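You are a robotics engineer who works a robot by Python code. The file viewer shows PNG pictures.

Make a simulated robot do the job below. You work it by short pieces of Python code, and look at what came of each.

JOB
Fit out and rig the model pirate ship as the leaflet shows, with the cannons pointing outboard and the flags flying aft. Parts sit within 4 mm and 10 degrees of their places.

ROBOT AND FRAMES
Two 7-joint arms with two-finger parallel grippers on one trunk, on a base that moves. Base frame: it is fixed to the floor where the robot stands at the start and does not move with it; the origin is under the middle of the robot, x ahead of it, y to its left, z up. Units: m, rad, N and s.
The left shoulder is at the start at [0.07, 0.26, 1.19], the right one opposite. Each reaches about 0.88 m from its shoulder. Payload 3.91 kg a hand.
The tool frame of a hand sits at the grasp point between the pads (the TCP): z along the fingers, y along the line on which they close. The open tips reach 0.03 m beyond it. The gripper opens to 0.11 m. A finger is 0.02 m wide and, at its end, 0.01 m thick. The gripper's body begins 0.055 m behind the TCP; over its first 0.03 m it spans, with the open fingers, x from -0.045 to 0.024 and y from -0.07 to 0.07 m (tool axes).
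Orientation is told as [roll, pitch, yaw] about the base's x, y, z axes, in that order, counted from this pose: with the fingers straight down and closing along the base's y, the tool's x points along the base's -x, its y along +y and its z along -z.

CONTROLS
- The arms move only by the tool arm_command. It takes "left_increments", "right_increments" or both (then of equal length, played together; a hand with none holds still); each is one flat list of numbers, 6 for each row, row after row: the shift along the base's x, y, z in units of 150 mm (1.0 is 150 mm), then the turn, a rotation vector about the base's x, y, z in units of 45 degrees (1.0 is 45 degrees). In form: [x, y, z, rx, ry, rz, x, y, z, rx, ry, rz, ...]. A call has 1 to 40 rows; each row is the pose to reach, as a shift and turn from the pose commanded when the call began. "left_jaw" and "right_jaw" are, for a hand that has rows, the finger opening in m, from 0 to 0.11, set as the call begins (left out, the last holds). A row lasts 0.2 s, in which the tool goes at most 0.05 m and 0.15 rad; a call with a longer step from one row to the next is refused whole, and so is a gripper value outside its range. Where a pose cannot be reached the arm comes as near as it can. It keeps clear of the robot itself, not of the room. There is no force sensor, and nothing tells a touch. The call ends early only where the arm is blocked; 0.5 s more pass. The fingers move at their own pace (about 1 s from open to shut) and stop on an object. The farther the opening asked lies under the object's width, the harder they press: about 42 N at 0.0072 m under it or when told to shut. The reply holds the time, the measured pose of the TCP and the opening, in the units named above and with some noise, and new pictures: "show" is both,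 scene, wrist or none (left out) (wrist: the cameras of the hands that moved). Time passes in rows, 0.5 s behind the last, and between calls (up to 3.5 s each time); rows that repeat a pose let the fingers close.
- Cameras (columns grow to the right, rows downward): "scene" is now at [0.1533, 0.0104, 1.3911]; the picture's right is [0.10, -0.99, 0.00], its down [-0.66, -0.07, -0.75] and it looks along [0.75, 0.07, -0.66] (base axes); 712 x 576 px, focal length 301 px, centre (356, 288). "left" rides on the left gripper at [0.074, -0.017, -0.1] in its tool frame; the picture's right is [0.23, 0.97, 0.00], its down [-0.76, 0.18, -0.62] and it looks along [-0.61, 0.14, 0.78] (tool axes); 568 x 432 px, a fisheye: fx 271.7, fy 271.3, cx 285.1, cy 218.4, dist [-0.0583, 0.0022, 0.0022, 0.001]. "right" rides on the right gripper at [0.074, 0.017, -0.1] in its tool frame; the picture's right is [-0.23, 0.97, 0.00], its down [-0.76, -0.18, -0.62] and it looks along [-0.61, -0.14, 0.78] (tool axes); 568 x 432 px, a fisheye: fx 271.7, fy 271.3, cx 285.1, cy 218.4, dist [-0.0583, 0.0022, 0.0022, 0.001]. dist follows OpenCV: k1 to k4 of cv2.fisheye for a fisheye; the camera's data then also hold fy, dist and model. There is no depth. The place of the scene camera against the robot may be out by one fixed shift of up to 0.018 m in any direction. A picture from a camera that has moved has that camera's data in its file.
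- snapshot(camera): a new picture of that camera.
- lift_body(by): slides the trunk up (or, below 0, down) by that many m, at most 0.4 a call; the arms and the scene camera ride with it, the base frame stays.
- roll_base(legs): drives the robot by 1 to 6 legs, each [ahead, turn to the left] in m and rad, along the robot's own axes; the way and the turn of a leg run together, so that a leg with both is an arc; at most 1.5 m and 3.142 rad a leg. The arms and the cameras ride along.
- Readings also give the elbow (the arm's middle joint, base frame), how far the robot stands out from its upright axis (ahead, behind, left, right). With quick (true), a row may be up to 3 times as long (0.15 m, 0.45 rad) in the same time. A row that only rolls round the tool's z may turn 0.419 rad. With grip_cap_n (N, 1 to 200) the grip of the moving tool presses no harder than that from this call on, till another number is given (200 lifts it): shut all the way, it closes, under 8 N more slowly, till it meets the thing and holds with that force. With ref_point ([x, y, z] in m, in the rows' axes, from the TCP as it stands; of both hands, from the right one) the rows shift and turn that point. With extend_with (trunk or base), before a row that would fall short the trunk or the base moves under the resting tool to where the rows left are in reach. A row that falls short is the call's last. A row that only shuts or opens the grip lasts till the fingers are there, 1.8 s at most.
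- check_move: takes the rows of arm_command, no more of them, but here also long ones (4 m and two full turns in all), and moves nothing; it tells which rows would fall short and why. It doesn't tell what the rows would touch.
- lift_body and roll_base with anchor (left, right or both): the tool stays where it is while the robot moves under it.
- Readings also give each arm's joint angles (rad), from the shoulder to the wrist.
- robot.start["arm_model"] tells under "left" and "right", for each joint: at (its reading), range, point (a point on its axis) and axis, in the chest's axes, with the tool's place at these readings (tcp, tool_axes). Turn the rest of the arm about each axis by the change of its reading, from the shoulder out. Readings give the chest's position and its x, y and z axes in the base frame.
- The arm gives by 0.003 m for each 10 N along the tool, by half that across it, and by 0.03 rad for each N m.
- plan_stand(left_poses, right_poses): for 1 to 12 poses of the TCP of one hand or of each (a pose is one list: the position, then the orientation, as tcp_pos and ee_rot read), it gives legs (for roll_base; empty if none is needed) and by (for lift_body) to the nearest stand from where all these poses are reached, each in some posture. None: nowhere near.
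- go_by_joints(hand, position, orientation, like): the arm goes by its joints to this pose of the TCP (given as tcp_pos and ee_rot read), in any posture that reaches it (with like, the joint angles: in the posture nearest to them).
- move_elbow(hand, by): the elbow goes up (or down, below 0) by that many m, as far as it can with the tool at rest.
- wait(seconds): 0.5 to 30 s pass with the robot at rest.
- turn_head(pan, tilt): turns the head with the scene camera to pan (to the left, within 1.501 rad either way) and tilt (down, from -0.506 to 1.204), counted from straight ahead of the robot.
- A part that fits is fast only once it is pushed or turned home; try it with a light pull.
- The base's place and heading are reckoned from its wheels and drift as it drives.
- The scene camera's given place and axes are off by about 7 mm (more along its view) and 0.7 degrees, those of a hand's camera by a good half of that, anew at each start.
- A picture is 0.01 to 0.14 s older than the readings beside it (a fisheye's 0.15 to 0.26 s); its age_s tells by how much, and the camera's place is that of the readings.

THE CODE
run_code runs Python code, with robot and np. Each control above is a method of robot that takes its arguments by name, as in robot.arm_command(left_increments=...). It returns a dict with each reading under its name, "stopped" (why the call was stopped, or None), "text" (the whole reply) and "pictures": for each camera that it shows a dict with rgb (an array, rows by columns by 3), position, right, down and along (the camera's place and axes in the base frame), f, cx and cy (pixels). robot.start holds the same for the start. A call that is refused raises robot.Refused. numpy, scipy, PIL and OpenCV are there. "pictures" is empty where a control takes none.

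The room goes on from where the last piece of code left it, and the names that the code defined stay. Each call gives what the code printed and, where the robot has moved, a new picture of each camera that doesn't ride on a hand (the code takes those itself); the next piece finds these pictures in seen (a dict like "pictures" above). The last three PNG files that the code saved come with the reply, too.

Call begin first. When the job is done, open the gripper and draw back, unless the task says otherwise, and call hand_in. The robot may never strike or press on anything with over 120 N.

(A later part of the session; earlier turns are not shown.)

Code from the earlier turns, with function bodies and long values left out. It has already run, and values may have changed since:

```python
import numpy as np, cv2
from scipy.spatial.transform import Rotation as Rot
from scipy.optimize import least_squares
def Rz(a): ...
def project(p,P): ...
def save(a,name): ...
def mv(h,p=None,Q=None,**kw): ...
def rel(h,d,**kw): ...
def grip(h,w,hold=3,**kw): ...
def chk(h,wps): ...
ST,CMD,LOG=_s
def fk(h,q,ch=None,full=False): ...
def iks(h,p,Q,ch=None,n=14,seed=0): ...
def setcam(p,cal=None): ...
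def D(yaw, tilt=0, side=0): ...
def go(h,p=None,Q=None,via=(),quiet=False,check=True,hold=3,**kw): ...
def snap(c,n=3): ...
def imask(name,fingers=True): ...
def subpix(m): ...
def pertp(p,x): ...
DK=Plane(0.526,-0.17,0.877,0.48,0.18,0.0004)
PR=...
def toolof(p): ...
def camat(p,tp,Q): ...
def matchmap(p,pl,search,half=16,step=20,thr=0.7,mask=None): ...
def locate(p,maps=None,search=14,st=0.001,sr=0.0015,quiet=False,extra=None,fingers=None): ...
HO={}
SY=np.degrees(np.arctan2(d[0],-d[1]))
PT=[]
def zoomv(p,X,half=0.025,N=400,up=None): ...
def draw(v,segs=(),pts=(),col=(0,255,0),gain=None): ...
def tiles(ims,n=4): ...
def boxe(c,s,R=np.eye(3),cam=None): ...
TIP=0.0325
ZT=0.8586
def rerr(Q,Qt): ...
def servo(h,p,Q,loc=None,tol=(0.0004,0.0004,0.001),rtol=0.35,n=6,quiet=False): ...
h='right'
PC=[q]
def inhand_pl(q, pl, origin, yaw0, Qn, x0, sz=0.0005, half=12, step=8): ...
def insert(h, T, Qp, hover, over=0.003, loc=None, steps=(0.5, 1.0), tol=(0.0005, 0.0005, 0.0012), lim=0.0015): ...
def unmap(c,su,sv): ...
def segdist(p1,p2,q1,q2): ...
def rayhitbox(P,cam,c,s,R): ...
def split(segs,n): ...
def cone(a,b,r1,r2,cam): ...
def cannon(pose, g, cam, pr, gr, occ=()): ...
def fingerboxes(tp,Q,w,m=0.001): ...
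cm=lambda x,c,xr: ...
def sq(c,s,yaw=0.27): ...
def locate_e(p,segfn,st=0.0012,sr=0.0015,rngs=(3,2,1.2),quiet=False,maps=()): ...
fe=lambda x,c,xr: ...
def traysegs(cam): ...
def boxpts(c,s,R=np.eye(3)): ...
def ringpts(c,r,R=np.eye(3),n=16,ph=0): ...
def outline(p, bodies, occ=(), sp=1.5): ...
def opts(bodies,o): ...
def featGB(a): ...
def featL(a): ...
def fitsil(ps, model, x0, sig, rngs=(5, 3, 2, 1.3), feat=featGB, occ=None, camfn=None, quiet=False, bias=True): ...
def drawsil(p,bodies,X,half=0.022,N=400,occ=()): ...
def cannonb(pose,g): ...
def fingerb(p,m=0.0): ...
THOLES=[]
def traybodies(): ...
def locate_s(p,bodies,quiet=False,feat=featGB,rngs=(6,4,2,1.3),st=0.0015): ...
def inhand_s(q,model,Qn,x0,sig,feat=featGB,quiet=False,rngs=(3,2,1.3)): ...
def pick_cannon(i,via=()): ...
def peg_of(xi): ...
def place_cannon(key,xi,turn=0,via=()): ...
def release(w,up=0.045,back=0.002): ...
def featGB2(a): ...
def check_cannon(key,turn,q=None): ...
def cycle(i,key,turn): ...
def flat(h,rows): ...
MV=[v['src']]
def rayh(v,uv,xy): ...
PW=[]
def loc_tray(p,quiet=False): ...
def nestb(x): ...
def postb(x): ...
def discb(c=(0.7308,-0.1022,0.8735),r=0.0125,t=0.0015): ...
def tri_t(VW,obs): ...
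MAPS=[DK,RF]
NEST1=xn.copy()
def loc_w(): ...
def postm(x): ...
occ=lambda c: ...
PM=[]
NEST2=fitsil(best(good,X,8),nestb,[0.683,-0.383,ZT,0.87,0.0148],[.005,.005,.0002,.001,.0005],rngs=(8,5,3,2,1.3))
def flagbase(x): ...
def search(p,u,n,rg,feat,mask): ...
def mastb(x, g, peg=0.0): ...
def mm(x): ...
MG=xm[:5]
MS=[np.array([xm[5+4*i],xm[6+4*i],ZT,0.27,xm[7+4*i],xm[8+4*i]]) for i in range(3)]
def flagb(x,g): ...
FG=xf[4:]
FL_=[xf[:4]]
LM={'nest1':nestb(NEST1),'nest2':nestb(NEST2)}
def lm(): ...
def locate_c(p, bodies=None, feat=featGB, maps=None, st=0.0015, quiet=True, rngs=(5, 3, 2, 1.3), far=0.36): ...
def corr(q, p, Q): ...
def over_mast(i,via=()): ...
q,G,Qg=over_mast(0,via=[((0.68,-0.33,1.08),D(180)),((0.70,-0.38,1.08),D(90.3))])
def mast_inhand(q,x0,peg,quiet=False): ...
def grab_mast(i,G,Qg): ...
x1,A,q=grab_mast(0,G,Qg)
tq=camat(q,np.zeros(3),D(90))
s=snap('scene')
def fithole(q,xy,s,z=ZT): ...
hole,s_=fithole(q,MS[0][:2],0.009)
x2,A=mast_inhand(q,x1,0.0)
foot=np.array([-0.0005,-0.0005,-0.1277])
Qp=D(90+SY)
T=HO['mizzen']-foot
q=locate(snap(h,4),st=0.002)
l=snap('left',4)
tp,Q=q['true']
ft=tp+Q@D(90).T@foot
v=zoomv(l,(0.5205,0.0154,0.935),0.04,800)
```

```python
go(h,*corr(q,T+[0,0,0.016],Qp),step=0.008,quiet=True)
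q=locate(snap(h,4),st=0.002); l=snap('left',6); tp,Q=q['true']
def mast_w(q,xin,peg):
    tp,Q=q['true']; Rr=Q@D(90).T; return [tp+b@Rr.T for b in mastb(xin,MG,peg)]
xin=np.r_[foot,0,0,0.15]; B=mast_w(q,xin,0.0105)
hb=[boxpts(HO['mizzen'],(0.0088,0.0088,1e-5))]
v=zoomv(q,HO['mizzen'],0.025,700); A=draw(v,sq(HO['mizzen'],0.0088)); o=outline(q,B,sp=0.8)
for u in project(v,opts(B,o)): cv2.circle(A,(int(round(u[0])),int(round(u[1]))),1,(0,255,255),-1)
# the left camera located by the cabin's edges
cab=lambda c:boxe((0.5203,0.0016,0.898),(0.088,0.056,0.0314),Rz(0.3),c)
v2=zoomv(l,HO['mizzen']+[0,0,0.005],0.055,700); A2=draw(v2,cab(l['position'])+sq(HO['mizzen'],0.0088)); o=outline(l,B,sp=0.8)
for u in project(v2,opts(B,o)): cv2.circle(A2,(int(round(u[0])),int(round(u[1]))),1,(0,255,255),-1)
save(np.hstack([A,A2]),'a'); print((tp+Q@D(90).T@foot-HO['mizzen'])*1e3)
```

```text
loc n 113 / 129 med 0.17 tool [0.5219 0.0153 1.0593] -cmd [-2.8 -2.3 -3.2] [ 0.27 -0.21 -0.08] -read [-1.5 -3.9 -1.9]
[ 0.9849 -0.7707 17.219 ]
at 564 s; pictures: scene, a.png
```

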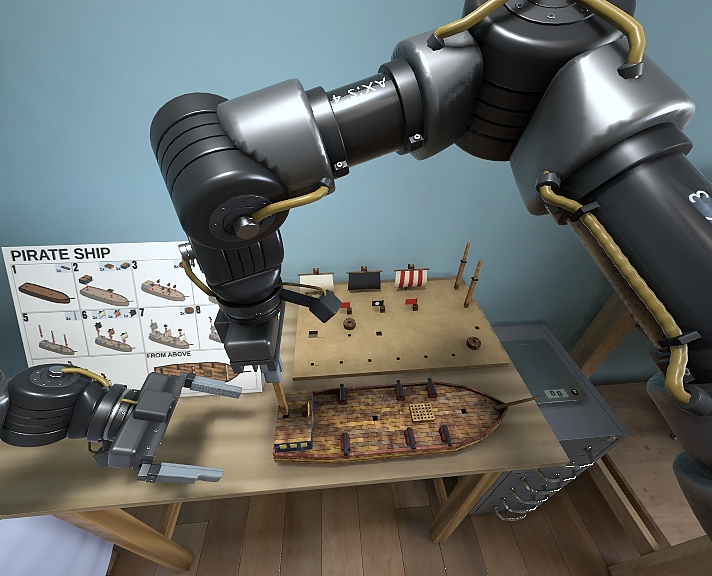

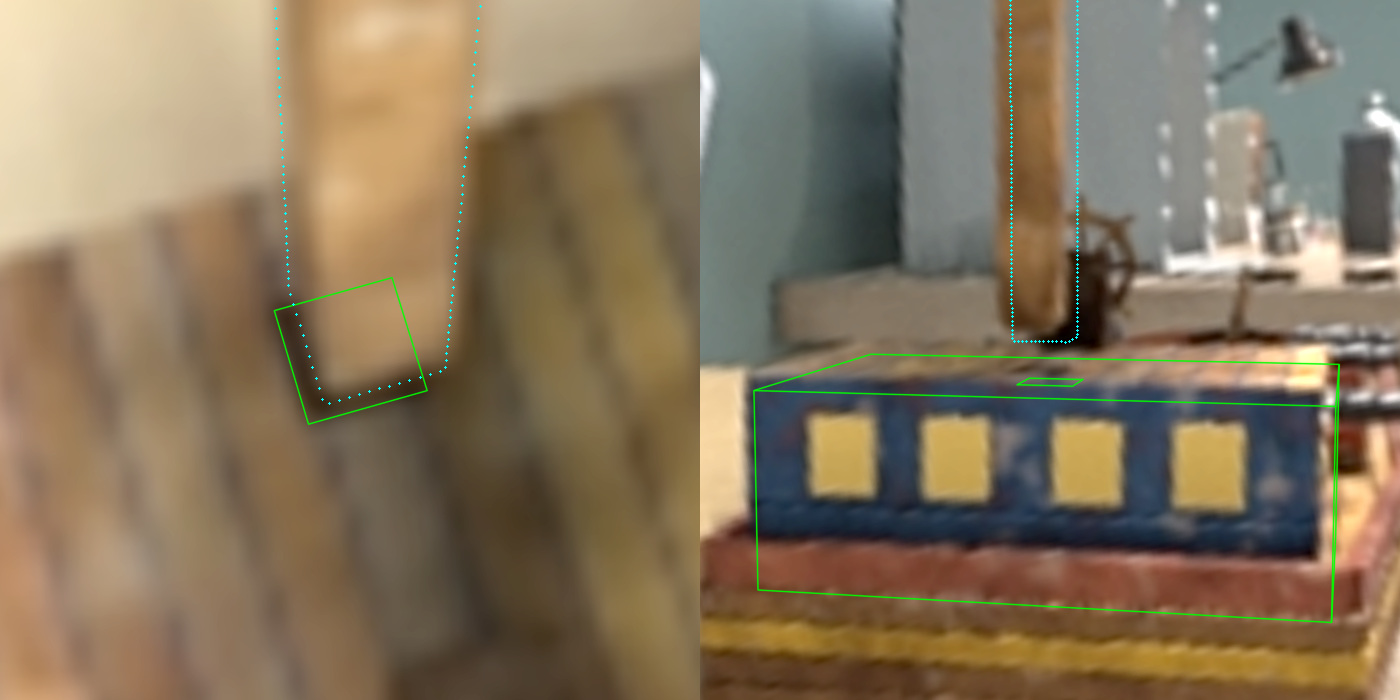

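```python
h15=r'''
def refpos(q,ref): tp,Q=q['true']; return tp+Q@ref
def servo_ref(ref,X,Q,loc,tol=(0.0004,0.0004,0.001),rtol=0.45,n=10,quiet=False):
    # brings the point ref (tool axes) to X
    X=np.array(X,float)
    for i in range(n+1):
        q=loc(); e=refpos(q,ref)-X; er=rerr(q['true'][1],Q)
        if not quiet: print('  servo',i,'n',q.get('ninl'),np.round(e*1e3,2),np.round(er,2))
        if (np.all(np.abs(e)<np.array(tol)*(1+0.1*max(0,i-3))) and np.abs(er).max()<rtol+0.03*i) or i==n: break
        if np.abs(e).max()>0.012: raise RuntimeError('servo error too large')
        g=1.0 if i==0 else 0.6; dR=Rot.from_rotvec(-np.radians(er)*(1.0 if i==0 else 0.5)*(np.abs(er)>0.3)).as_matrix(); r=CMD[h][1]@ref
        mv(h,CMD[h][0]-g*e+r-dR@r,dR@CMD[h][1],hold=3,step=0.005,quiet=True)
    return q
def descend(ref,X,Q,loc,q,steps,lag=0.0025):
    # goes down by the steps; stops when the true point lags behind the command
    z0=refpos(q,ref)[2]; c0=CMD[h][0].copy(); s=0
    for d in steps:
        s+=d; mv(h,c0-[0,0,s],step=0.0015,hold=3,quiet=True); q=loc(); P=refpos(q,ref); lg=P[2]-(z0-s)
        print('  down %.1f'%(s*1e3),'n',q.get('ninl'),'true',np.round((P-X)*1e3,2),np.round(rerr(q['true'][1],Q),2),'lag %.1f'%(lg*1e3))
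        if lg>lag: break
    return q,lg
'''
open('h15.py','w').write(h15); exec(h15)
ref=D(90).T@np.array([-0.0001,-0.0004,-0.1387]); X=HO['mizzen']; locd=lambda:locate(snap(h,3),quiet=True,st=0.002)
q=servo_ref(ref,X+[0,0,0.0025],Qp,locd)
q,lg=descend(ref,X,Qp,locd,q,[0.0035,0.003,0.003,0.003,0.003])
l=snap('left',3); save(draw(zoomv(l,HO['mizzen']+[0,0,0.02],0.055,700)),'a')
```

```text
servo 0 n 113 [ 1.39 -0.68  3.72] [-0.05 -0.03 -0.02]
  servo 1 n 107 [0.68 0.72 0.2 ] [-0.08 -0.15 -0.05]
  servo 2 n 113 [-0.16  0.04  0.32] [-0.02 -0.15 -0.06]
  down 3.5 n 109 true [ 0.5  -0.47 -0.58] [-0.11 -0.09 -0.06] lag 0.1
  down 6.5 n 107 true [ 0.24 -0.3  -2.95] [-0.25 -0.03 -0.02] lag 0.7
  down 9.5 n 111 true [ 0.26 -0.08 -6.2 ] [-0.25  0.03  0.03] lag 0.5
  down 12.5 n 108 true [ 0.26 -0.01 -9.01] [-0.1  -0.09  0.01] lag 0.7
  down 15.5 n 103 true [ -0.19   0.05 -12.05] [-0.03 -0.11  0.04] lag 0.6
at 571 s; pictures: scene, a.png
```

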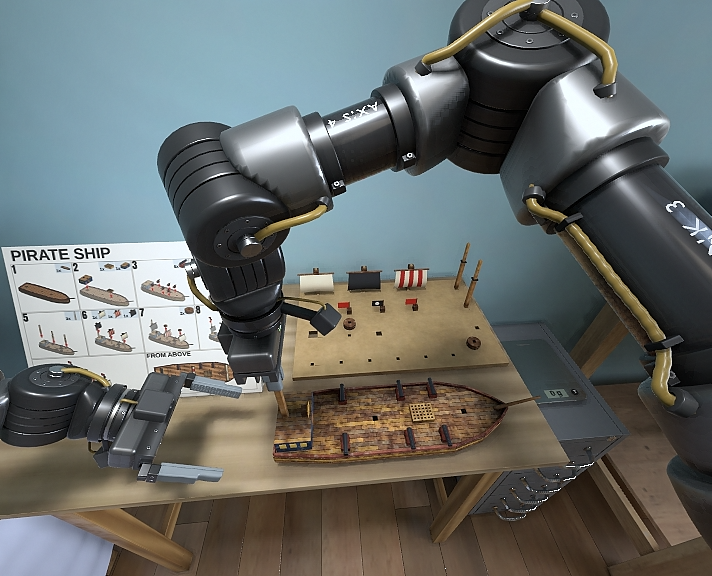

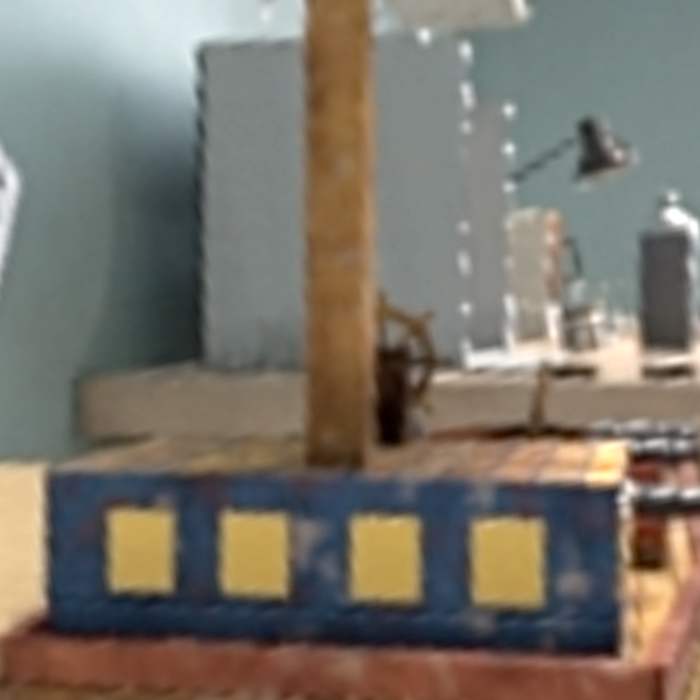

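```python
q0=q
q,lg=descend(ref,X,Qp,locd,q,[0.0025]*8)
def inhand_cmp(qa,qb,Qn,X,half=0.03,N=500): return np.hstack([draw(zoomv(camat(p,np.zeros(3),Qn),X,half,N),pts=[X]) for p in (qa,qb)])
save(inhand_cmp(q0,q,D(90),(0,0,-0.036)),'a')
```

```text
down 2.5 n 105 true [ -0.05   0.04 -14.31] [-0.06 -0.11  0.03] lag 0.2
  down 5.0 n 71 true [  0.24   0.34 -18.92] [-0.06 -0.16  0.06] lag -1.9
  down 7.5 n 88 true [ -0.22   0.28 -20.09] [ 0.01 -0.12  0.04] lag -0.5
  down 10.0 n 99 true [ -0.04   0.43 -20.07] [-0.09  0.09  0.07] lag 2.0
  down 12.5 n 104 true [ -0.2    1.04 -20.27] [ 0.06 -0.21 -0.01] lag 4.3
at 577 s; pictures: scene, a.png
```

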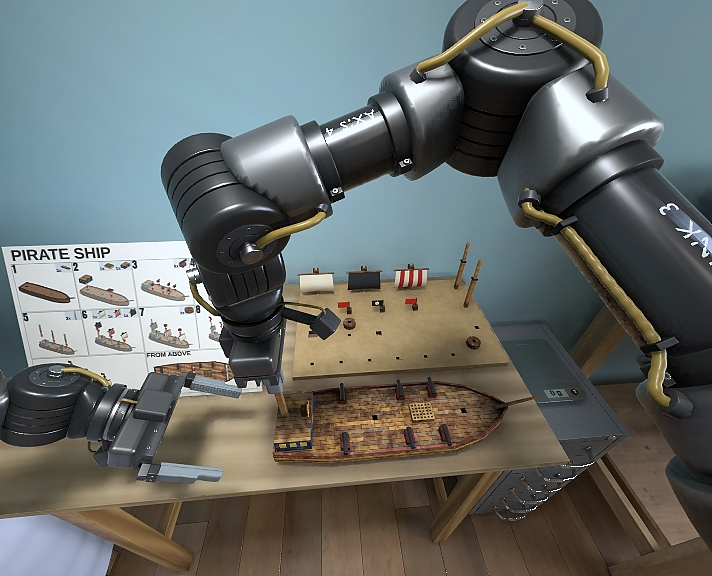

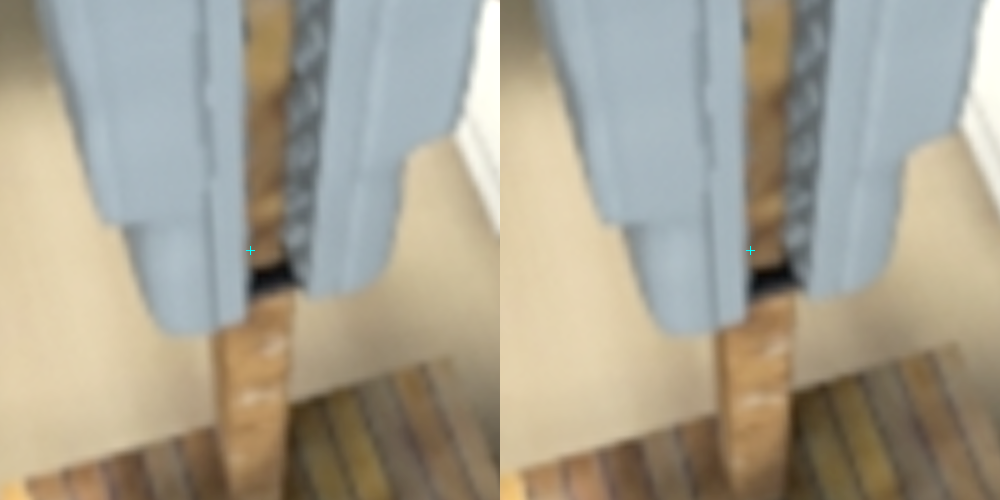

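```python
release(0.032,up=0.085,back=0.004)
q=locate(snap(h,4),st=0.002); PC.append(q)
SM={'mizzen':np.r_[HO['mizzen']+[0,0,-0.009],SY,0,0]}
A=drawsil(q,mastb(SM['mizzen'],MG,-0.009),SM['mizzen'][:3]+[0,0,0.09],0.04,600)
l=snap('left',3); A2=draw(zoomv(l,HO['mizzen']+[0,0,0.06],0.1,600)); save(np.hstack([A,A2]),'a')
go('left',(0.48,0.2,1.15),D(-90,35),via=[((0.49,0.17,1.0),None)],quiet=True)
G=np.array([MS[1][0],MS[1][1],ZT+MG[1]+0.003+TIP])
chk(h,[((0.68,-0.3,1.1),D(90.3)),(G+[0,0,0.075],None),(G,None)])
```

```text
loc n 129 / 137 med 0.15 tool [0.5207 0.0159 1.1169] -cmd [-2.2 -2.  -2.7] [ 0.37 -0.08 -0.06] -read [-0.2 -3.1 -1. ]
every row is in reach
at 585 s; pictures: scene, a.png
```

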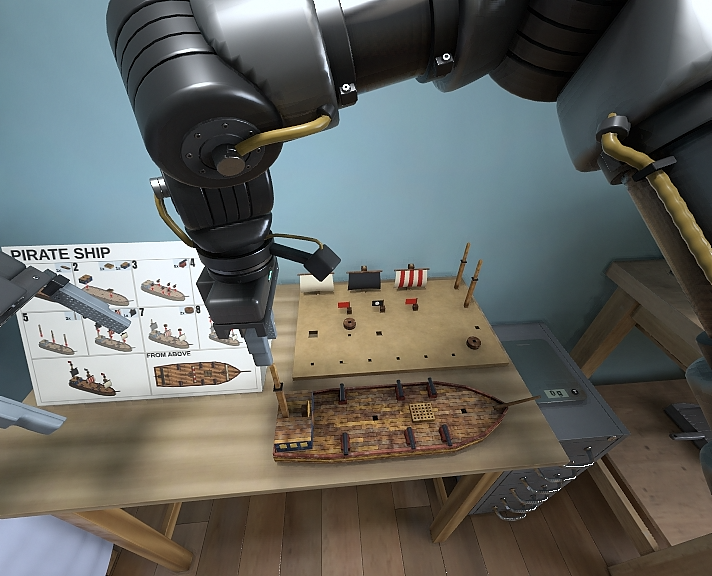

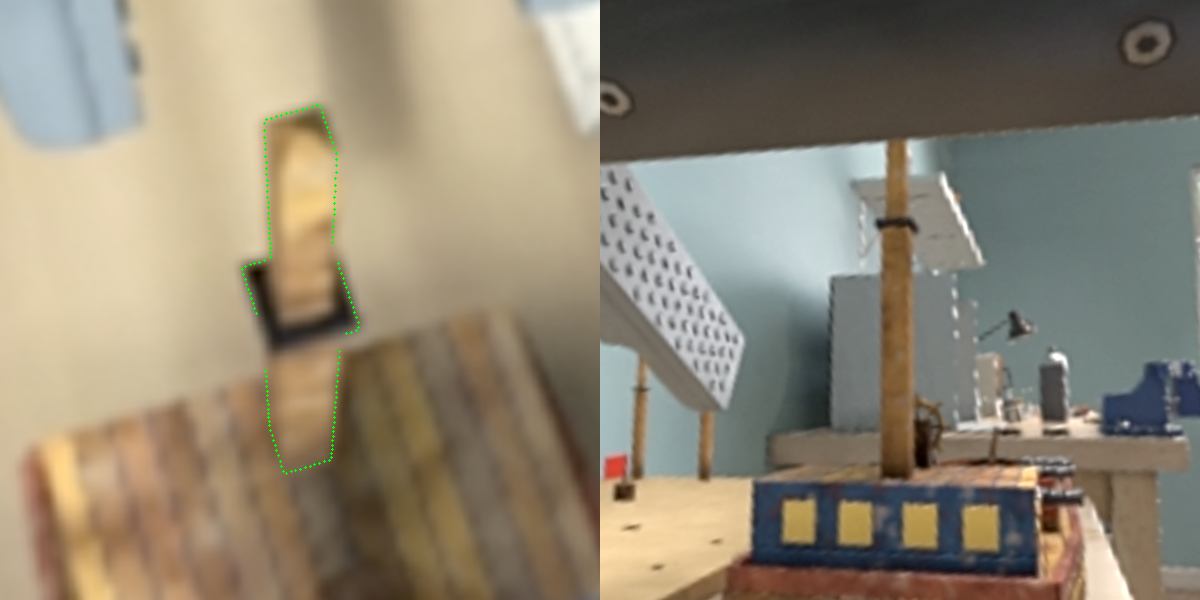

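```python
MAPS=[DK]
q,G,Qg=over_mast(1,via=[((0.68,-0.3,1.11),D(90.3))])
x1,A,q=grab_mast(1,G,Qg); qg_=q
rel(h,(0,0,0.03),quiet=True); q=locate_c(snap(h,4),feat=None,quiet=False)
hole,s_=fithole(q,MS[1][:2],0.009); print(hole-MS[1][:3]); THOLES.append((tuple(hole),0.009))
x2,A2=mast_inhand(q,x1,0.0102)
save(np.hstack([A,A2]),'a')
```

```text
right -> [ 0.8129 -0.4113  1.061 ] err [ 0.7 -1.7  0. ] [ 0.06 -0.17 -0.04] w 0.0318 q [ 2.06  0.45 -2.57  0.9  -1.21  0.81  0.55]
  locc n 194 0 rms 0.47 tool [ 0.8119 -0.4093  1.0591] -cmd [-1.   2.  -1.9] -read [ 0.2  1.9 -1.6] [ 0.02 -0.06  0.  ]
  locc n 306 0 rms 0.52 tool [ 0.8121 -0.4108  0.9905] -cmd [-1.8  2.5 -1.5] -read [-0.   1.7  0.1] [0.01 0.05 0.09]
  servo 0 n 459 [-0.9   0.34  4.67] [ 0.11 -0.3  -0.05]
  servo 1 n 476 [-0.04 -0.11 -0.35] [ 0.11  0.25 -0.06]
right at [ 0.8152 -0.4128  0.9885] err mm [0.4 0.9 1.2] rot deg [ 0.11 -0.31 -0.15] w 0.0055 t 595.9
at grasp [   0.1605   -0.5402 -127.2472    0.       -0.1786   -0.0934]
  sil n 60 rms 0.49 [-0.0003 -0.0012 -0.1272  0.1406 -0.1135  0.2404  0.    ] sd [  0.12   0.24   0.01 811.83 441.07 213.25   0.1 ]
  locc n 193 0 rms 0.46 tool [ 0.8147 -0.4117  1.057 ] -cmd [-0.   1.9 -0.3] -read [0.3 0.2 0.2] [0.03 0.   0.09]
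  sil n 22 rms 0.20 [ 0.813  -0.4112  0.0093  0.    ] sd [0.14 0.15 0.2  0.1 ]
[0.0001 0.     0.    ]
  sil n 63 rms 0.40 [-0.      0.0001 -0.1272  0.7084 -0.0137  0.1678  0.    ] sd [  0.08   0.18   0.01 741.59 426.03 188.17   0.1 ]
at 600 s; pictures: scene, a.png
```

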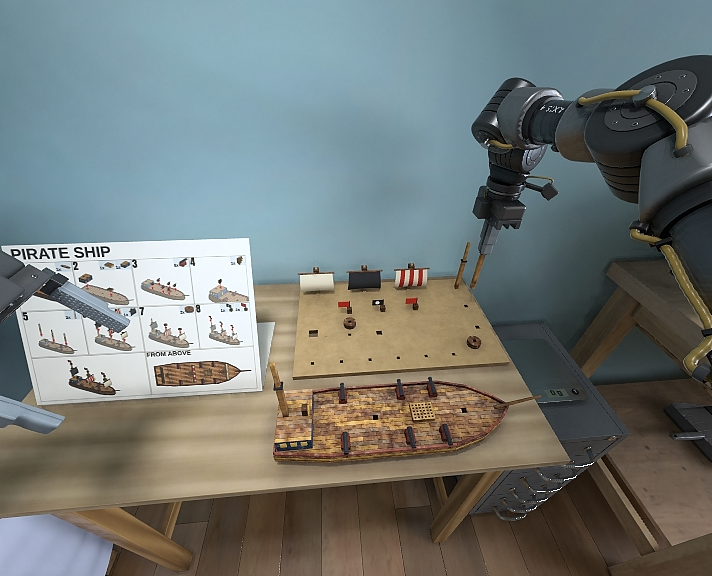

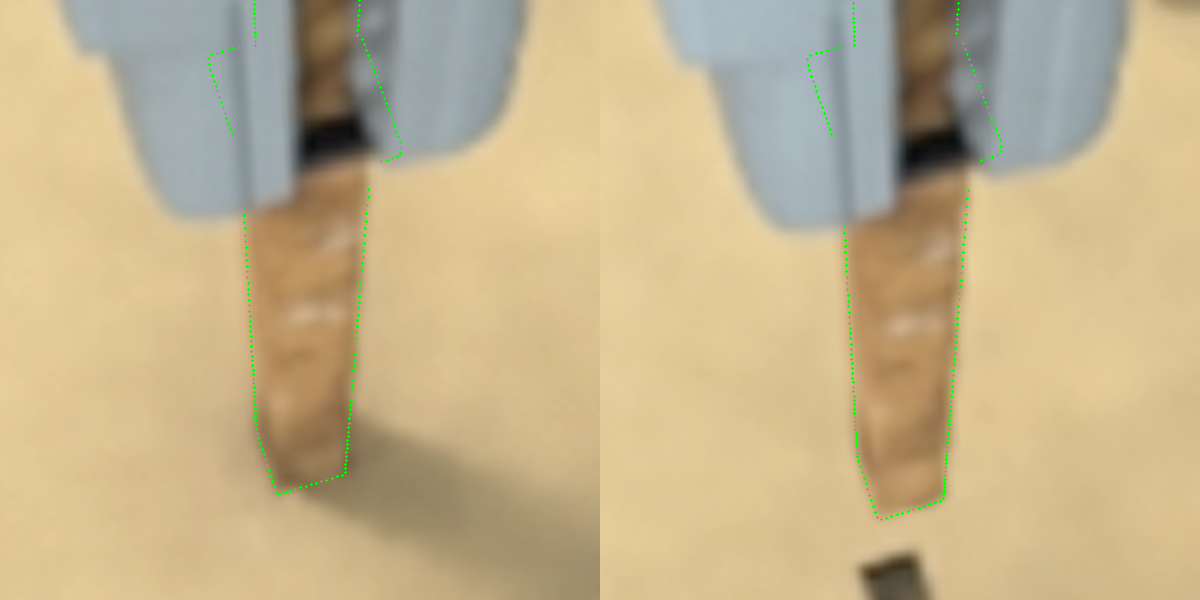

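```python
def place_mast(key,foot,via):
    ref=D(90).T@np.array(foot); X=HO[key]; Qp=D(90+SY)
    go(h,X-Qp@ref+[0,0,0.02],Qp,via=list(via)+[(X-Qp@ref+[0,0,0.06],Qp)])
    q=locd(); go(h,*corr(q,X-Qp@ref+[0,0,0.0045],Qp),step=0.008,quiet=True)
    q=servo_ref(ref,X+[0,0,0.0025],Qp,locd); q0=q
    q,lg=descend(ref,X,Qp,locd,q,[0.0035,0.003,0.004,0.004,0.004,0.003,0.002,0.002,0.002,0.002])
    depth=X[2]-refpos(q,ref)[2]; print('depth',depth)
    save(inhand_cmp(q0,q,D(90),(0,0,-0.036)),'a'); return q,depth,lg
q,depth,lg=place_mast('main',(0.0,-0.0003,-0.1382),[((0.70,-0.33,1.08),None)])
```

```text
right -> [ 0.5207 -0.1334  1.0404] err [ 0.7 -1.6 -0.6] [-0.06 -0.29 -0.17] w 0.0055 q [ 2.15  0.34 -1.92  2.24 -1.13  0.33  2.05]
  servo 0 n 132 [-0.24  0.69  2.23] [-0.05  0.16 -0.17]
  servo 1 n 137 [-1.08 -0.06  0.02] [-0.1   0.3  -0.15]
  servo 2 n 136 [ 0.13  0.18 -0.28] [-0.11  0.26 -0.14]
  down 3.5 n 138 true [ 0.22 -0.35 -1.16] [-0.06  0.22 -0.16] lag 0.1
  down 6.5 n 135 true [ 0.28 -0.34 -5.01] [-0.13  0.24 -0.16] lag -0.7
  down 10.5 n 133 true [-0.09 -0.31 -7.88] [-0.1   0.22 -0.14] lag 0.4
  down 14.5 n 135 true [ -0.25  -0.3  -11.7 ] [-0.02  0.17 -0.14] lag 0.6
  down 18.5 n 132 true [ -0.02  -0.29 -17.19] [-0.14  0.19 -0.15] lag -0.9
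  down 21.5 n 131 true [ -0.15  -0.32 -18.34] [-0.23  0.02 -0.13] lag 0.9
  down 23.5 n 131 true [ -0.43  -0.33 -18.41] [-0.05 -0.17 -0.1 ] lag 2.9
depth 0.018410433589707176
at 615 s; pictures: scene, a.png
```

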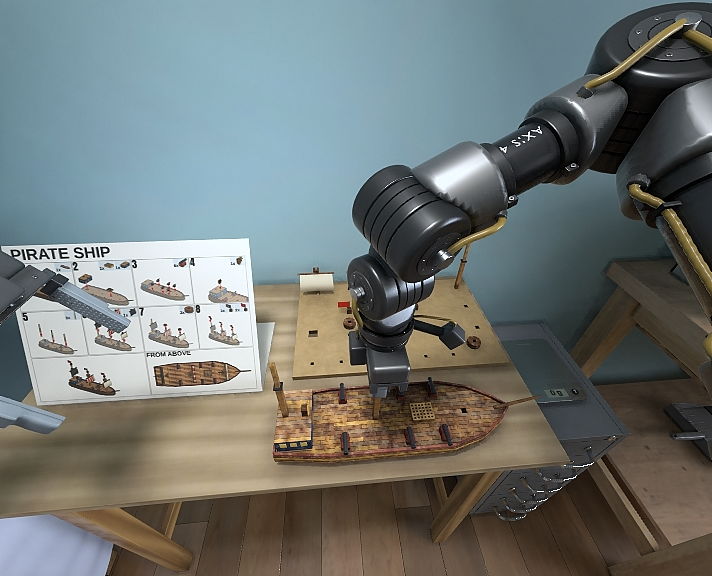

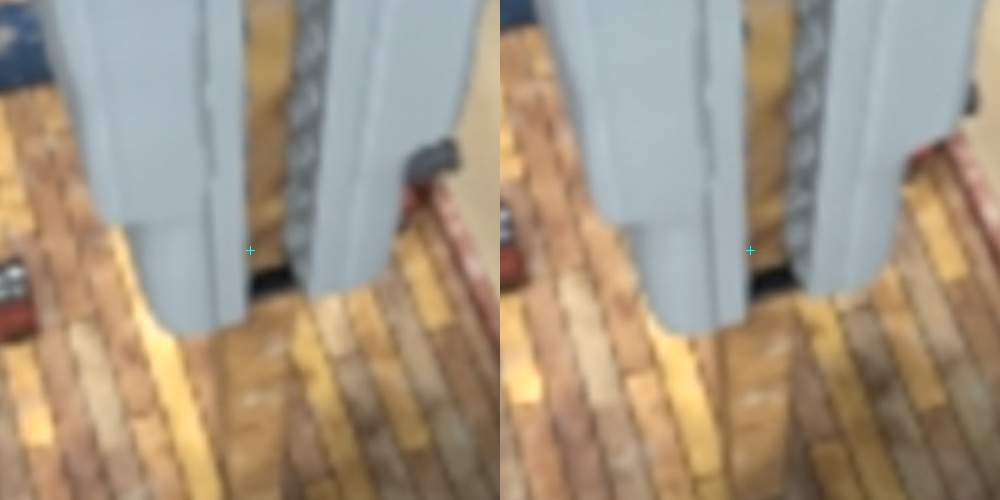

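```python
ref=D(90).T@np.array((0.0,-0.0003,-0.1382))
q,lg=descend(ref,HO['main'],D(90+SY),locd,q,[0.002])
release(0.032,up=0.085,back=0.005)
q=locate(snap(h,4),st=0.002); PC.append(q)
SM['main']=np.r_[HO['main']+[0,0,-0.0074],SY,0,0]
save(drawsil(q,mastb(SM['main'],MG,-0.0074),SM['main'][:3]+[0,0,0.09],0.04,600),'a')
go(h,(0.56,-0.3,1.13),D(90.3),quiet=True); go('left',(0.40,0.25,1.22),D(-90,20),quiet=True)
print(ST['last']['text'])
```

```text
down 2.0 n 130 true [ -0.29   0.05 -18.6 ] [-0.14 -0.11 -0.15] lag 1.8
  loc n 156 / 173 med 0.13 tool [ 0.521  -0.1339  1.0856] -cmd [-1.9 -0.7 -2.4] [-0.18 -0.07 -0.29] -read [-0.9 -0.3  1.5]
time_s: 625.4
left_tcp_pos: [0.3123, 0.3516, 1.2199]
left_ee_rot: [0.005, -0.349, -1.293]
left_gripper_width: 0.1102
left_joint angles: [2.679, 0.934, -1.993, 2.234, -1.143, 0.937, 1.332]
left_elbow: [0.0474, 0.5345, 1.4133]
right_tcp_pos: [0.6231, -0.1339, 1.1294]
right_ee_rot: [-0.002, 0.0, 1.855]
right_gripper_width: 0.0318
right_joint angles: [2.489, 0.754, -2.129, 2.197, -1.293, 0.579, 1.513]
right_elbow: [0.5699, -0.375, 1.4196]
left joints allow a turn about the tool's z of: [4.363, -1.571]
trunk travel left (down, up): [-0.708, 0.232]
robot x, y, heading: [0.1156, -0.0452, 0.455]
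stands out: [0.473, 0.284, 0.623, 0.578]
chest position: [0.1164, -0.0408, 1.1964]
chest axes: [[0.8973, 0.4413, 0.0004], [-0.4413, 0.8973, -0.0002], [-0.0004, 0.0, 1.0]]
head pan, tilt: [-0.251, 0.7]
at 625 s; pictures: scene, a.png
```

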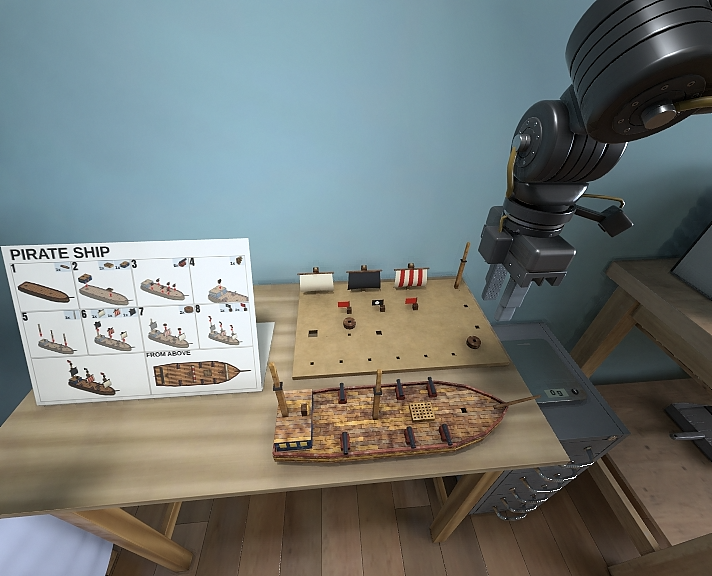

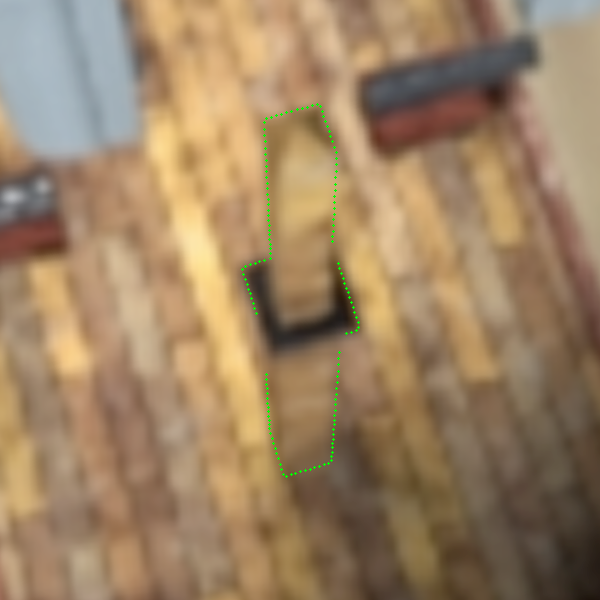

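```python
allp=[p for p in PT+PR+PW+PM+MV if 'position' in p]
def wallview(p,u,c=(-0.3,0.96),w=0.5,hh=0.3,res=0.002):
    nx,ny=int(w/res),int(hh/res); gx,gy=np.meshgrid((np.arange(nx)-nx/2)*res,(np.arange(ny)-ny/2)*res)
    P=np.stack([np.full_like(gx,u),c[0]-gx,c[1]-gy],-1); uv=project(p,P).astype(np.float32)
    A=cv2.remap(p['rgb'].astype(np.float32),uv[...,0],uv[...,1],cv2.INTER_LINEAR); M=cv2.remap(imask('right',True),uv[...,0],uv[...,1],cv2.INTER_NEAREST)>0
    M&=(A[...,2]>A[...,0]*1.15)&(A[...,1]>A[...,0]*1.12); M=cv2.erode(M.astype(np.uint8),np.ones((7,7),np.uint8)).astype(np.float32)
    g=np.log(A.mean(-1)+5); f=lambda s:cv2.GaussianBlur(g*M,(0,0),s)/np.maximum(cv2.GaussianBlur(M,(0,0),s),1e-3)
    return (f(1.5)-f(5))*M,cv2.erode(M,np.ones((11,11),np.uint8))
sel=[p for p in allp if wallview(p,0.98)[1].sum()>2500]; print(len(sel))
for u in np.arange(0.94,1.12,0.01):
    V=[wallview(p,u) for p in sel]; num=0;n=0
    for i in range(len(V)):
        for j in range(i):
            m=(V[i][1]*V[j][1])>0
            if m.sum()>1000 and np.linalg.norm(sel[i]['position']-sel[j]['position'])>0.04: num+=np.corrcoef(np.clip(V[i][0][m],-.01,.01),np.clip(V[j][0][m],-.01,.01))[0,1]*m.sum(); n+=m.sum()
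    print('%.2f %.3f'%(u,num/n),end='; ')
V=[wallview(p,0.98) for p in sel[:12]]; save(tiles([np.clip(128+v[0]*8000,0,255).astype(np.uint8) for v in V],4),'a')
```

```text
7
0.94 0.442; 0.95 0.590; 0.96 0.676; 0.97 0.588; 0.98 0.432; 0.99 0.294; 1.00 0.191; 1.01 0.111; 1.02 0.067; 1.03 0.004; 1.04 0.021; 1.05 -0.002; 1.06 0.015; 1.07 0.025; 1.08 0.034; 1.09 0.038; 1.10 0.026; 1.11 0.003; 1.12 0.008;
at 625 s; pictures: a.png
```

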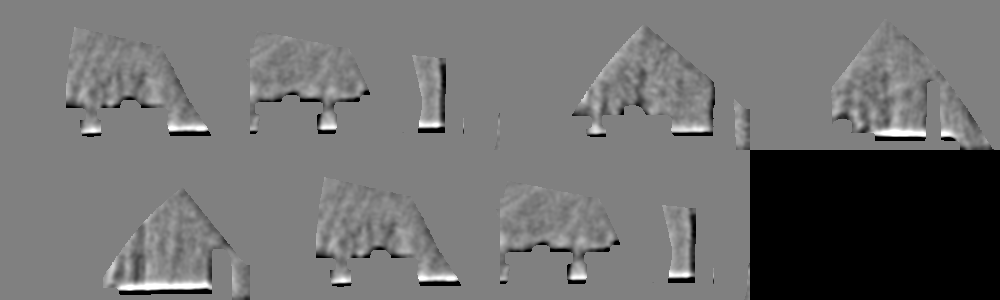

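```python
TL=25; Qg=D(0.3,TL)
tipm=np.array([MS[2][0],MS[2][1],ZT+MG[1]+0.0075]); G=tipm-Qg@np.array([0,0,TIP-0.001]); print(G)
chk(h,[((0.72,-0.38,1.11),D(45,15)),(G+[0,0,0.08],Qg),(G,Qg)])
chk(h,[(HO['fore']+[0,-0.014,0.2],D(90,TL)),(HO['fore']+[0,-0.014,0.112],None)])
for o in iks(h,G,Qg,n=5): print(o, fk(h,o[0],None,True)[2][4:6])
```

```text
[ 0.8744 -0.4105  0.9865]
every row is in reach
every row is in reach
(array([ 1.7942,  0.7434, -1.9523,  1.122 , -1.063 ,  0.0137,  2.1523]), np.float64(0.40308315255483573), array([ 0.544 , -0.4955,  1.2515])) [[ 0.7608 -0.4101  1.2288]
 [ 0.7941 -0.4109  1.1588]]
at 625 s; pictures: scene
```

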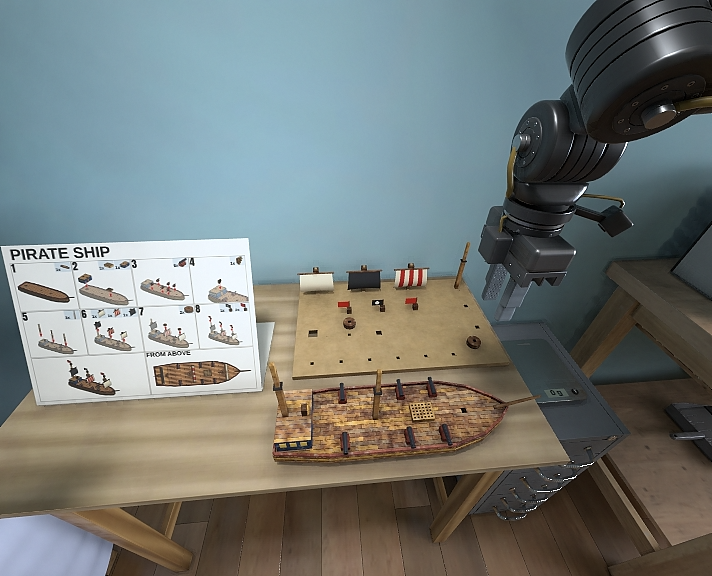

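```python
cross=np.array([MS[2][0],MS[2][1],ZT+MG[1]+0.0182]); G=cross-Qg@np.array([0,0,TIP-0.012]); print(G)
go(h,G+[0,0,0.07],Qg,via=[((0.72,-0.38,1.11),D(45,15))],jaw=0.032)
locm=lambda:locate_c(snap(h,3),feat=None,rngs=(4,3,2,1.3))
q=locate_c(snap(h,3),quiet=False); PM.append(q); a=q['rgb']
go(h,*corr(q,G+[0,0,0.005],Qg),step=0.012,quiet=True); q=locate_c(snap(h,3),feat=None,quiet=False)
save(np.hstack([a,q['rgb']]),'right'); save(drawsil(q,mastb(MS[2],MG),MS[2][:3]+[0,0,0.07],0.07,700),'a')
```

```text
[ 0.879  -0.4104  0.9873]
right -> [ 0.879  -0.4104  1.0573] err [-0.  -2.5 -0.8] [-0.16 -0.04 -0.41] w 0.0318 q [ 1.99  0.68 -2.15  1.1  -1.07  0.18  2.21]
  locc n 69 0 rms 0.77 tool [ 0.876  -0.4158  1.0551] -cmd [-3.  -5.3 -2.2] -read [ 0.6 -4.1 -0.3] [-0.04 -0.01 -0.02]
  locc n 242 0 rms 0.47 tool [ 0.8801 -0.4044  0.9921] -cmd [-1.9  0.7 -2.4] -read [-0.3  0.9  0.1] [ 0.16 -0.09  0.01]
at 631 s; pictures: scene, right.png, a.png
```

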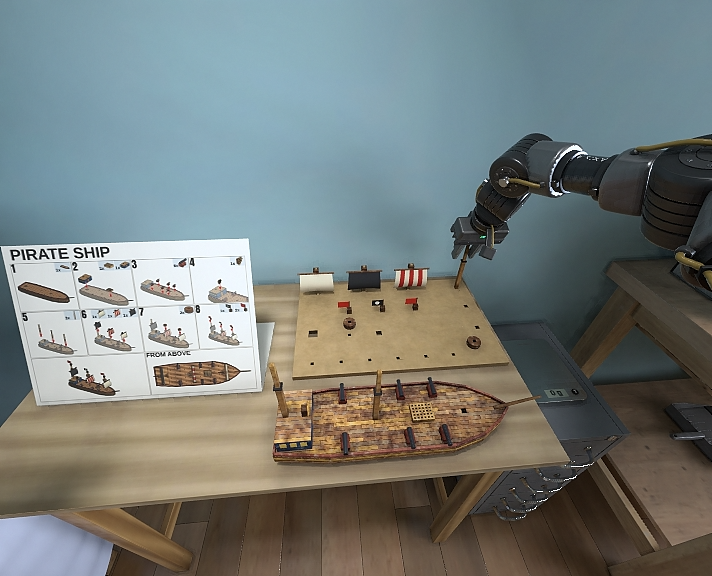

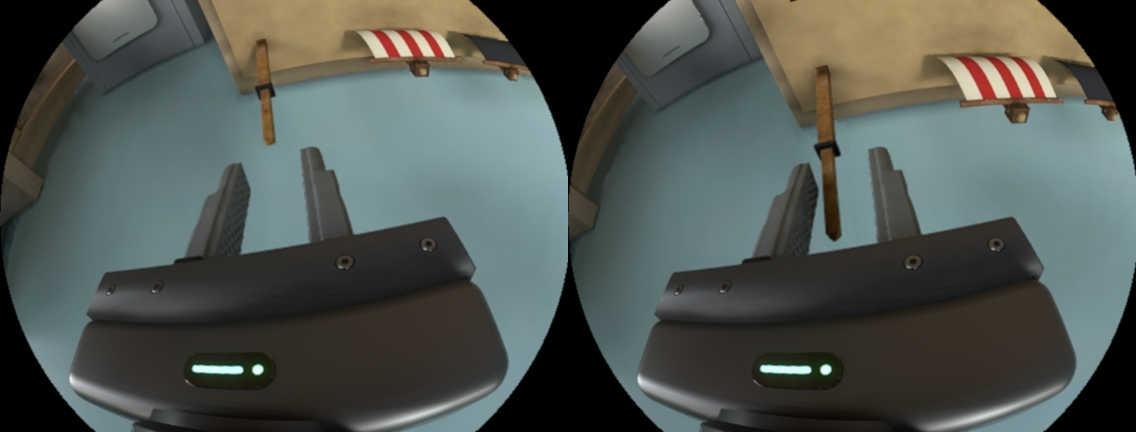

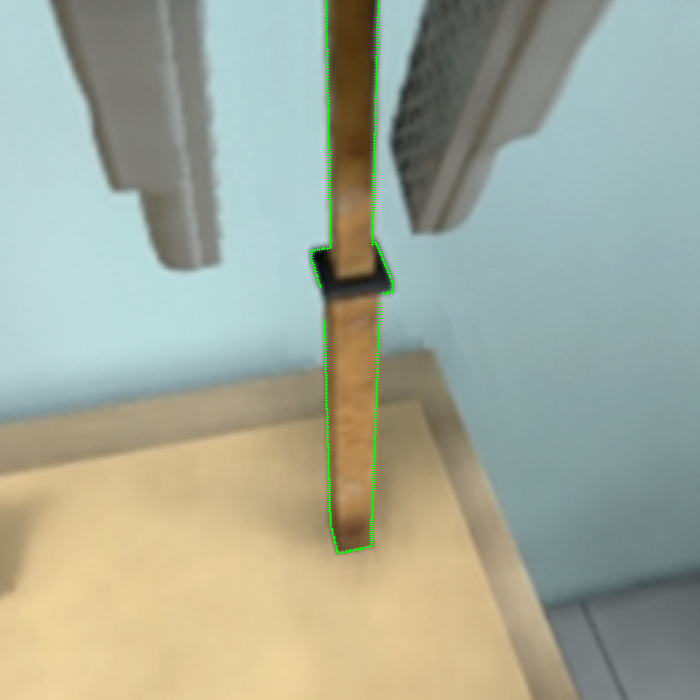

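```python
PM.pop()
Qn=D(0,TL)
def mast_inhand(q,x0,peg,Qn,quiet=False):
    tq=camat(q,np.zeros(3),Qn)
    x=fitsil([tq],lambda x:mastb(x,MG,peg),x0,[.001,.001,1e-5,1,0.5,0.5],rngs=(2.5,2,1.3),feat=None,occ=fingerb,bias=False,quiet=quiet)
    return x,drawsil(tq,mastb(x,MG,peg),x[:3]+[0,0,0.06],0.06,700)
q=servo(h,G+[0,0,0.003],Qg,loc=locm,tol=(0.001,0.001,0.001),rtol=0.4)
q=servo(h,G,Qg,loc=locm,tol=(0.001,0.0005,0.001),rtol=0.4); PM.append(q)
grip(h,0.0,hold=8,grip_cap_n=18); qg=locm(); del LM['mast2']
tp,Q=qg['true']; Rr=Qn@Q.T; x0=np.r_[Rr@(MS[2][:3]-tp),0,np.degrees(Rot.from_matrix(Rr).as_rotvec()[:2])+MS[2][4:]]; print('at grasp',x0*[1e3,1e3,1e3,1,1,1])
x1,A=mast_inhand(qg,x0,0,Qn)
rel(h,(0,0,0.014),step=0.002,hold=0,quiet=True); rel(h,(0,0,0.036),step=0.008,hold=3,quiet=True)
q=snap(h,4); x2,A2=mast_inhand(q,x1,0.0102,Qn)
save(np.hstack([A,A2]),'a')
```

```text
servo 0 n 242 [1.05 5.99 1.85] [ 0.39 -0.09  0.14]
  servo 1 n 242 [ 2.03  0.87 -0.7 ] [-0.08  0.06  0.06]
  servo 2 n 239 [ 0.36 -0.02 -0.78] [-0.1   0.09  0.16]
  servo 0 n 239 [ 0.41 -0.04  2.17] [-0.09  0.09  0.16]
  servo 1 n 237 [-0.29  0.33  0.38] [-0.08  0.1   0.2 ]
right at [ 0.8798 -0.4117  0.9909] err mm [ 0.7 -0.  -0.1] rot deg [-0.29 -0.07 -0.07] w 0.0055 t 637.2
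at grasp [   9.8616    0.1539 -132.07      0.        0.2961    0.3355]
  sil n 122 rms 0.48 [ 0.0097 -0.     -0.1321  1.3402  0.1268  0.8248  0.    ] sd [  0.15   0.07   0.01 477.14  71.32 159.21   0.1 ]
  sil n 128 rms 0.38 [ 0.0107 -0.0002 -0.1321  1.2061 -0.0005  0.3567  0.    ] sd [  0.19   0.06   0.01 442.01  62.26 162.33   0.1 ]
at 641 s; pictures: scene, a.png
```

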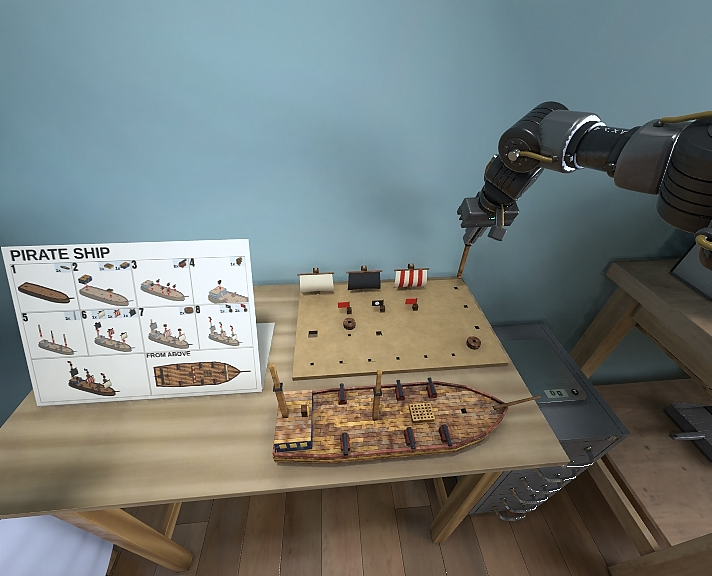

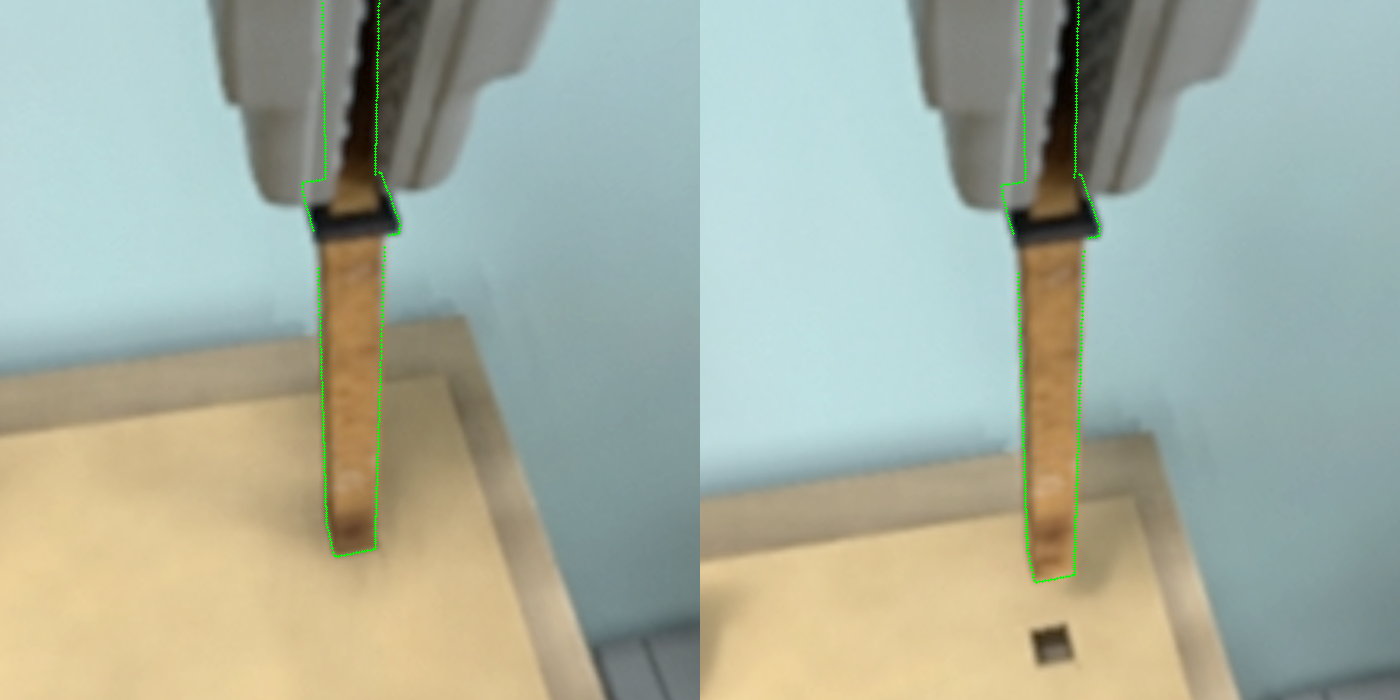

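```python
qa=PM[-1]; tp,Q=qa['true']; Rr=Qn@Q.T; xa=np.r_[Rr@(MS[2][:3]-tp),0,np.degrees(Rot.from_matrix(Rr).as_rotvec()[:2])+MS[2][4:]]; print('before closing',xa*[1e3,1e3,1e3,1,1,1])
# true motion between the two pictures from the background (striped sail, tray corner) and from the mast
def flow(pa,pb,pts,half=9):
    a=pa['rgb'].astype(np.float32); b=pb['rgb'].astype(np.float32); out=[]
    for u,v in np.round(pts).astype(int):
        s=subpix(cv2.matchTemplate(b[v-half-5:v+half+6,u-half-5:u+half+6],a[v-half:v+half+1,u-half:u+half+1],cv2.TM_CCOEFF_NORMED)); out.append(None if s is None else np.round([s[0]-5,s[1]-5,s[2]],2))
    return out
P=np.array([MS[2][:3],MS[2][:3]+[0,0,0.091],[0.92,-0.44,ZT],[0.89,-0.25,0.93],[0.89,-0.21,0.935]]); uv=project(qa,P); print(uv); print(flow(qa,qg,uv)); print('model',project(qg,P)-uv)
print(flow(qg,q,uv[:2],7))
for p_,pg in [(qa,0),(qg,0),(q,0.0102),(q,0.012)]:
    fitsil([camat(p_,np.zeros(3),Qn)],lambda x:mastb(x,MG,pg),xa,[.003,.001,.003,1,0.3,0.2],rngs=(2.5,2,1.3),feat=None,occ=fingerb,bias=False)
print([np.round((p_['tool'][0]-p_['true'][0])*1e3,1) for p_ in (qa,qg)],qa['cmd'][0],qg['cmd'][0],qa['q'],qg['q'])
```

```text
before closing [   9.1731   -0.1854 -129.0459    0.        0.1861    0.054 ]
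[[263.565   72.2703]
 [270.4055 154.4352]
 [240.4275 108.384 ]
 [484.2597 109.1151]
 [518.6351 114.3114]]
[array([ 0.06, -1.25,  0.99]), array([ 0.98, -2.38,  0.62]), array([-0.02, -0.83,  0.98]), array([ 0.21, -0.87,  1.  ]), array([ 0.29, -0.66,  0.99])]
model [[ 0.4698 -1.2544]
 [ 0.404  -2.7753]
 [ 0.7736 -1.6992]
 [-1.8147 -1.9456]
 [-1.7404 -1.9243]]
[array([ 0.06, -1.35,  0.76]), array([0.09, 0.17, 0.99])]
  sil n 238 rms 0.40 [ 0.0092 -0.0003 -0.1292 -0.5535  0.1682  0.1331  0.    ] sd [  0.31   0.08   0.41 394.48  40.06 150.91   0.1 ]
  sil n 123 rms 0.46 [ 0.0082  0.0002 -0.1295  0.2193 -0.0523  0.1169  0.    ] sd [  0.45   0.1    0.68 568.37  72.52 167.95   0.1 ]
  sil n 130 rms 0.35 [ 0.0099 -0.     -0.1306  0.1713 -0.0678 -0.0403  0.    ] sd [  0.5    0.1    0.72 551.75  63.31 167.58   0.1 ]
  sil n 128 rms 0.42 [ 0.0112 -0.0002 -0.1316  0.8203 -0.0791 -0.1422  0.    ] sd [  0.57   0.11   0.77 583.89  66.45 174.15   0.1 ]
[array([ 0.7, -1.7,  2.8]), array([ 2.4, -1.5,  0.3])] [ 0.8791 -0.4116  0.991 ] [ 0.8791 -0.4116  0.991 ] [ 1.859  0.705 -2.119  1.115 -0.979  0.101  2.21 ] [ 1.859  0.707 -2.115  1.119 -0.977  0.094  2.211]
at 641 s; pictures: none, as the robot has not moved
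```

```python
ref=Qn.T@np.array([0.0094,-0.0001,-0.1406]); X=HO['fore']; Qp=Rz(90+SY)@Qn
go(h,X-Qp@ref+[0,0,0.02],Qp,via=[((0.76,-0.39,1.09),D(30,TL)),((0.62,-0.33,1.1),Qp),(X-Qp@ref+[0,0,0.06],Qp)])
q=locd(); print(q['ninl']); go(h,*corr(q,X-Qp@ref+[0,0,0.0055],Qp),step=0.008,quiet=True)
q=servo_ref(ref,X+[0,0,0.003],Qp,locd); q0=q
save(q,'right')
s=snap('scene',6); save(draw(zoomv(s,X+[0,0,0.02],0.04,600)),'a')
```

```text
right -> [ 0.5215 -0.3028  1.0428] err [-1.7  0.2  0.5] [-0.13  0.05 -0.32] w 0.0055 q [ 2.29  1.19 -2.09  2.41 -1.03  0.35  1.48]
114
  servo 0 n 100 [0.7  0.06 2.41] [-0.06  0.14 -0.2 ]
  servo 1 n 97 [ 0.83 -0.1  -1.  ] [-0.07  0.16 -0.19]
  servo 2 n 99 [-0.52 -0.    0.02] [-0.1   0.14 -0.2 ]
  servo 3 n 99 [ 0.18 -0.51 -0.25] [-0.1   0.14 -0.22]
  servo 4 n 105 [ 0.32  0.62 -0.4 ] [-0.1   0.14 -0.19]
  servo 5 n 104 [ 0.34  0.57 -0.35] [-0.07  0.15 -0.2 ]
  servo 6 n 104 [-0.75 -0.49 -0.41] [-0.07  0.21 -0.21]
  servo 7 n 99 [ 0.58 -0.35 -0.67] [-0.1   0.19 -0.19]
  servo 8 n 106 [-0.32  0.72  0.26] [-0.1   0.14 -0.17]
  servo 9 n 105 [-0.29  0.66  0.18] [-0.09  0.15 -0.19]
  servo 10 n 98 [-0.2  -0.34 -0.03] [-0.07  0.1  -0.2 ]
at 655 s; pictures: scene, right.png, a.png
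```

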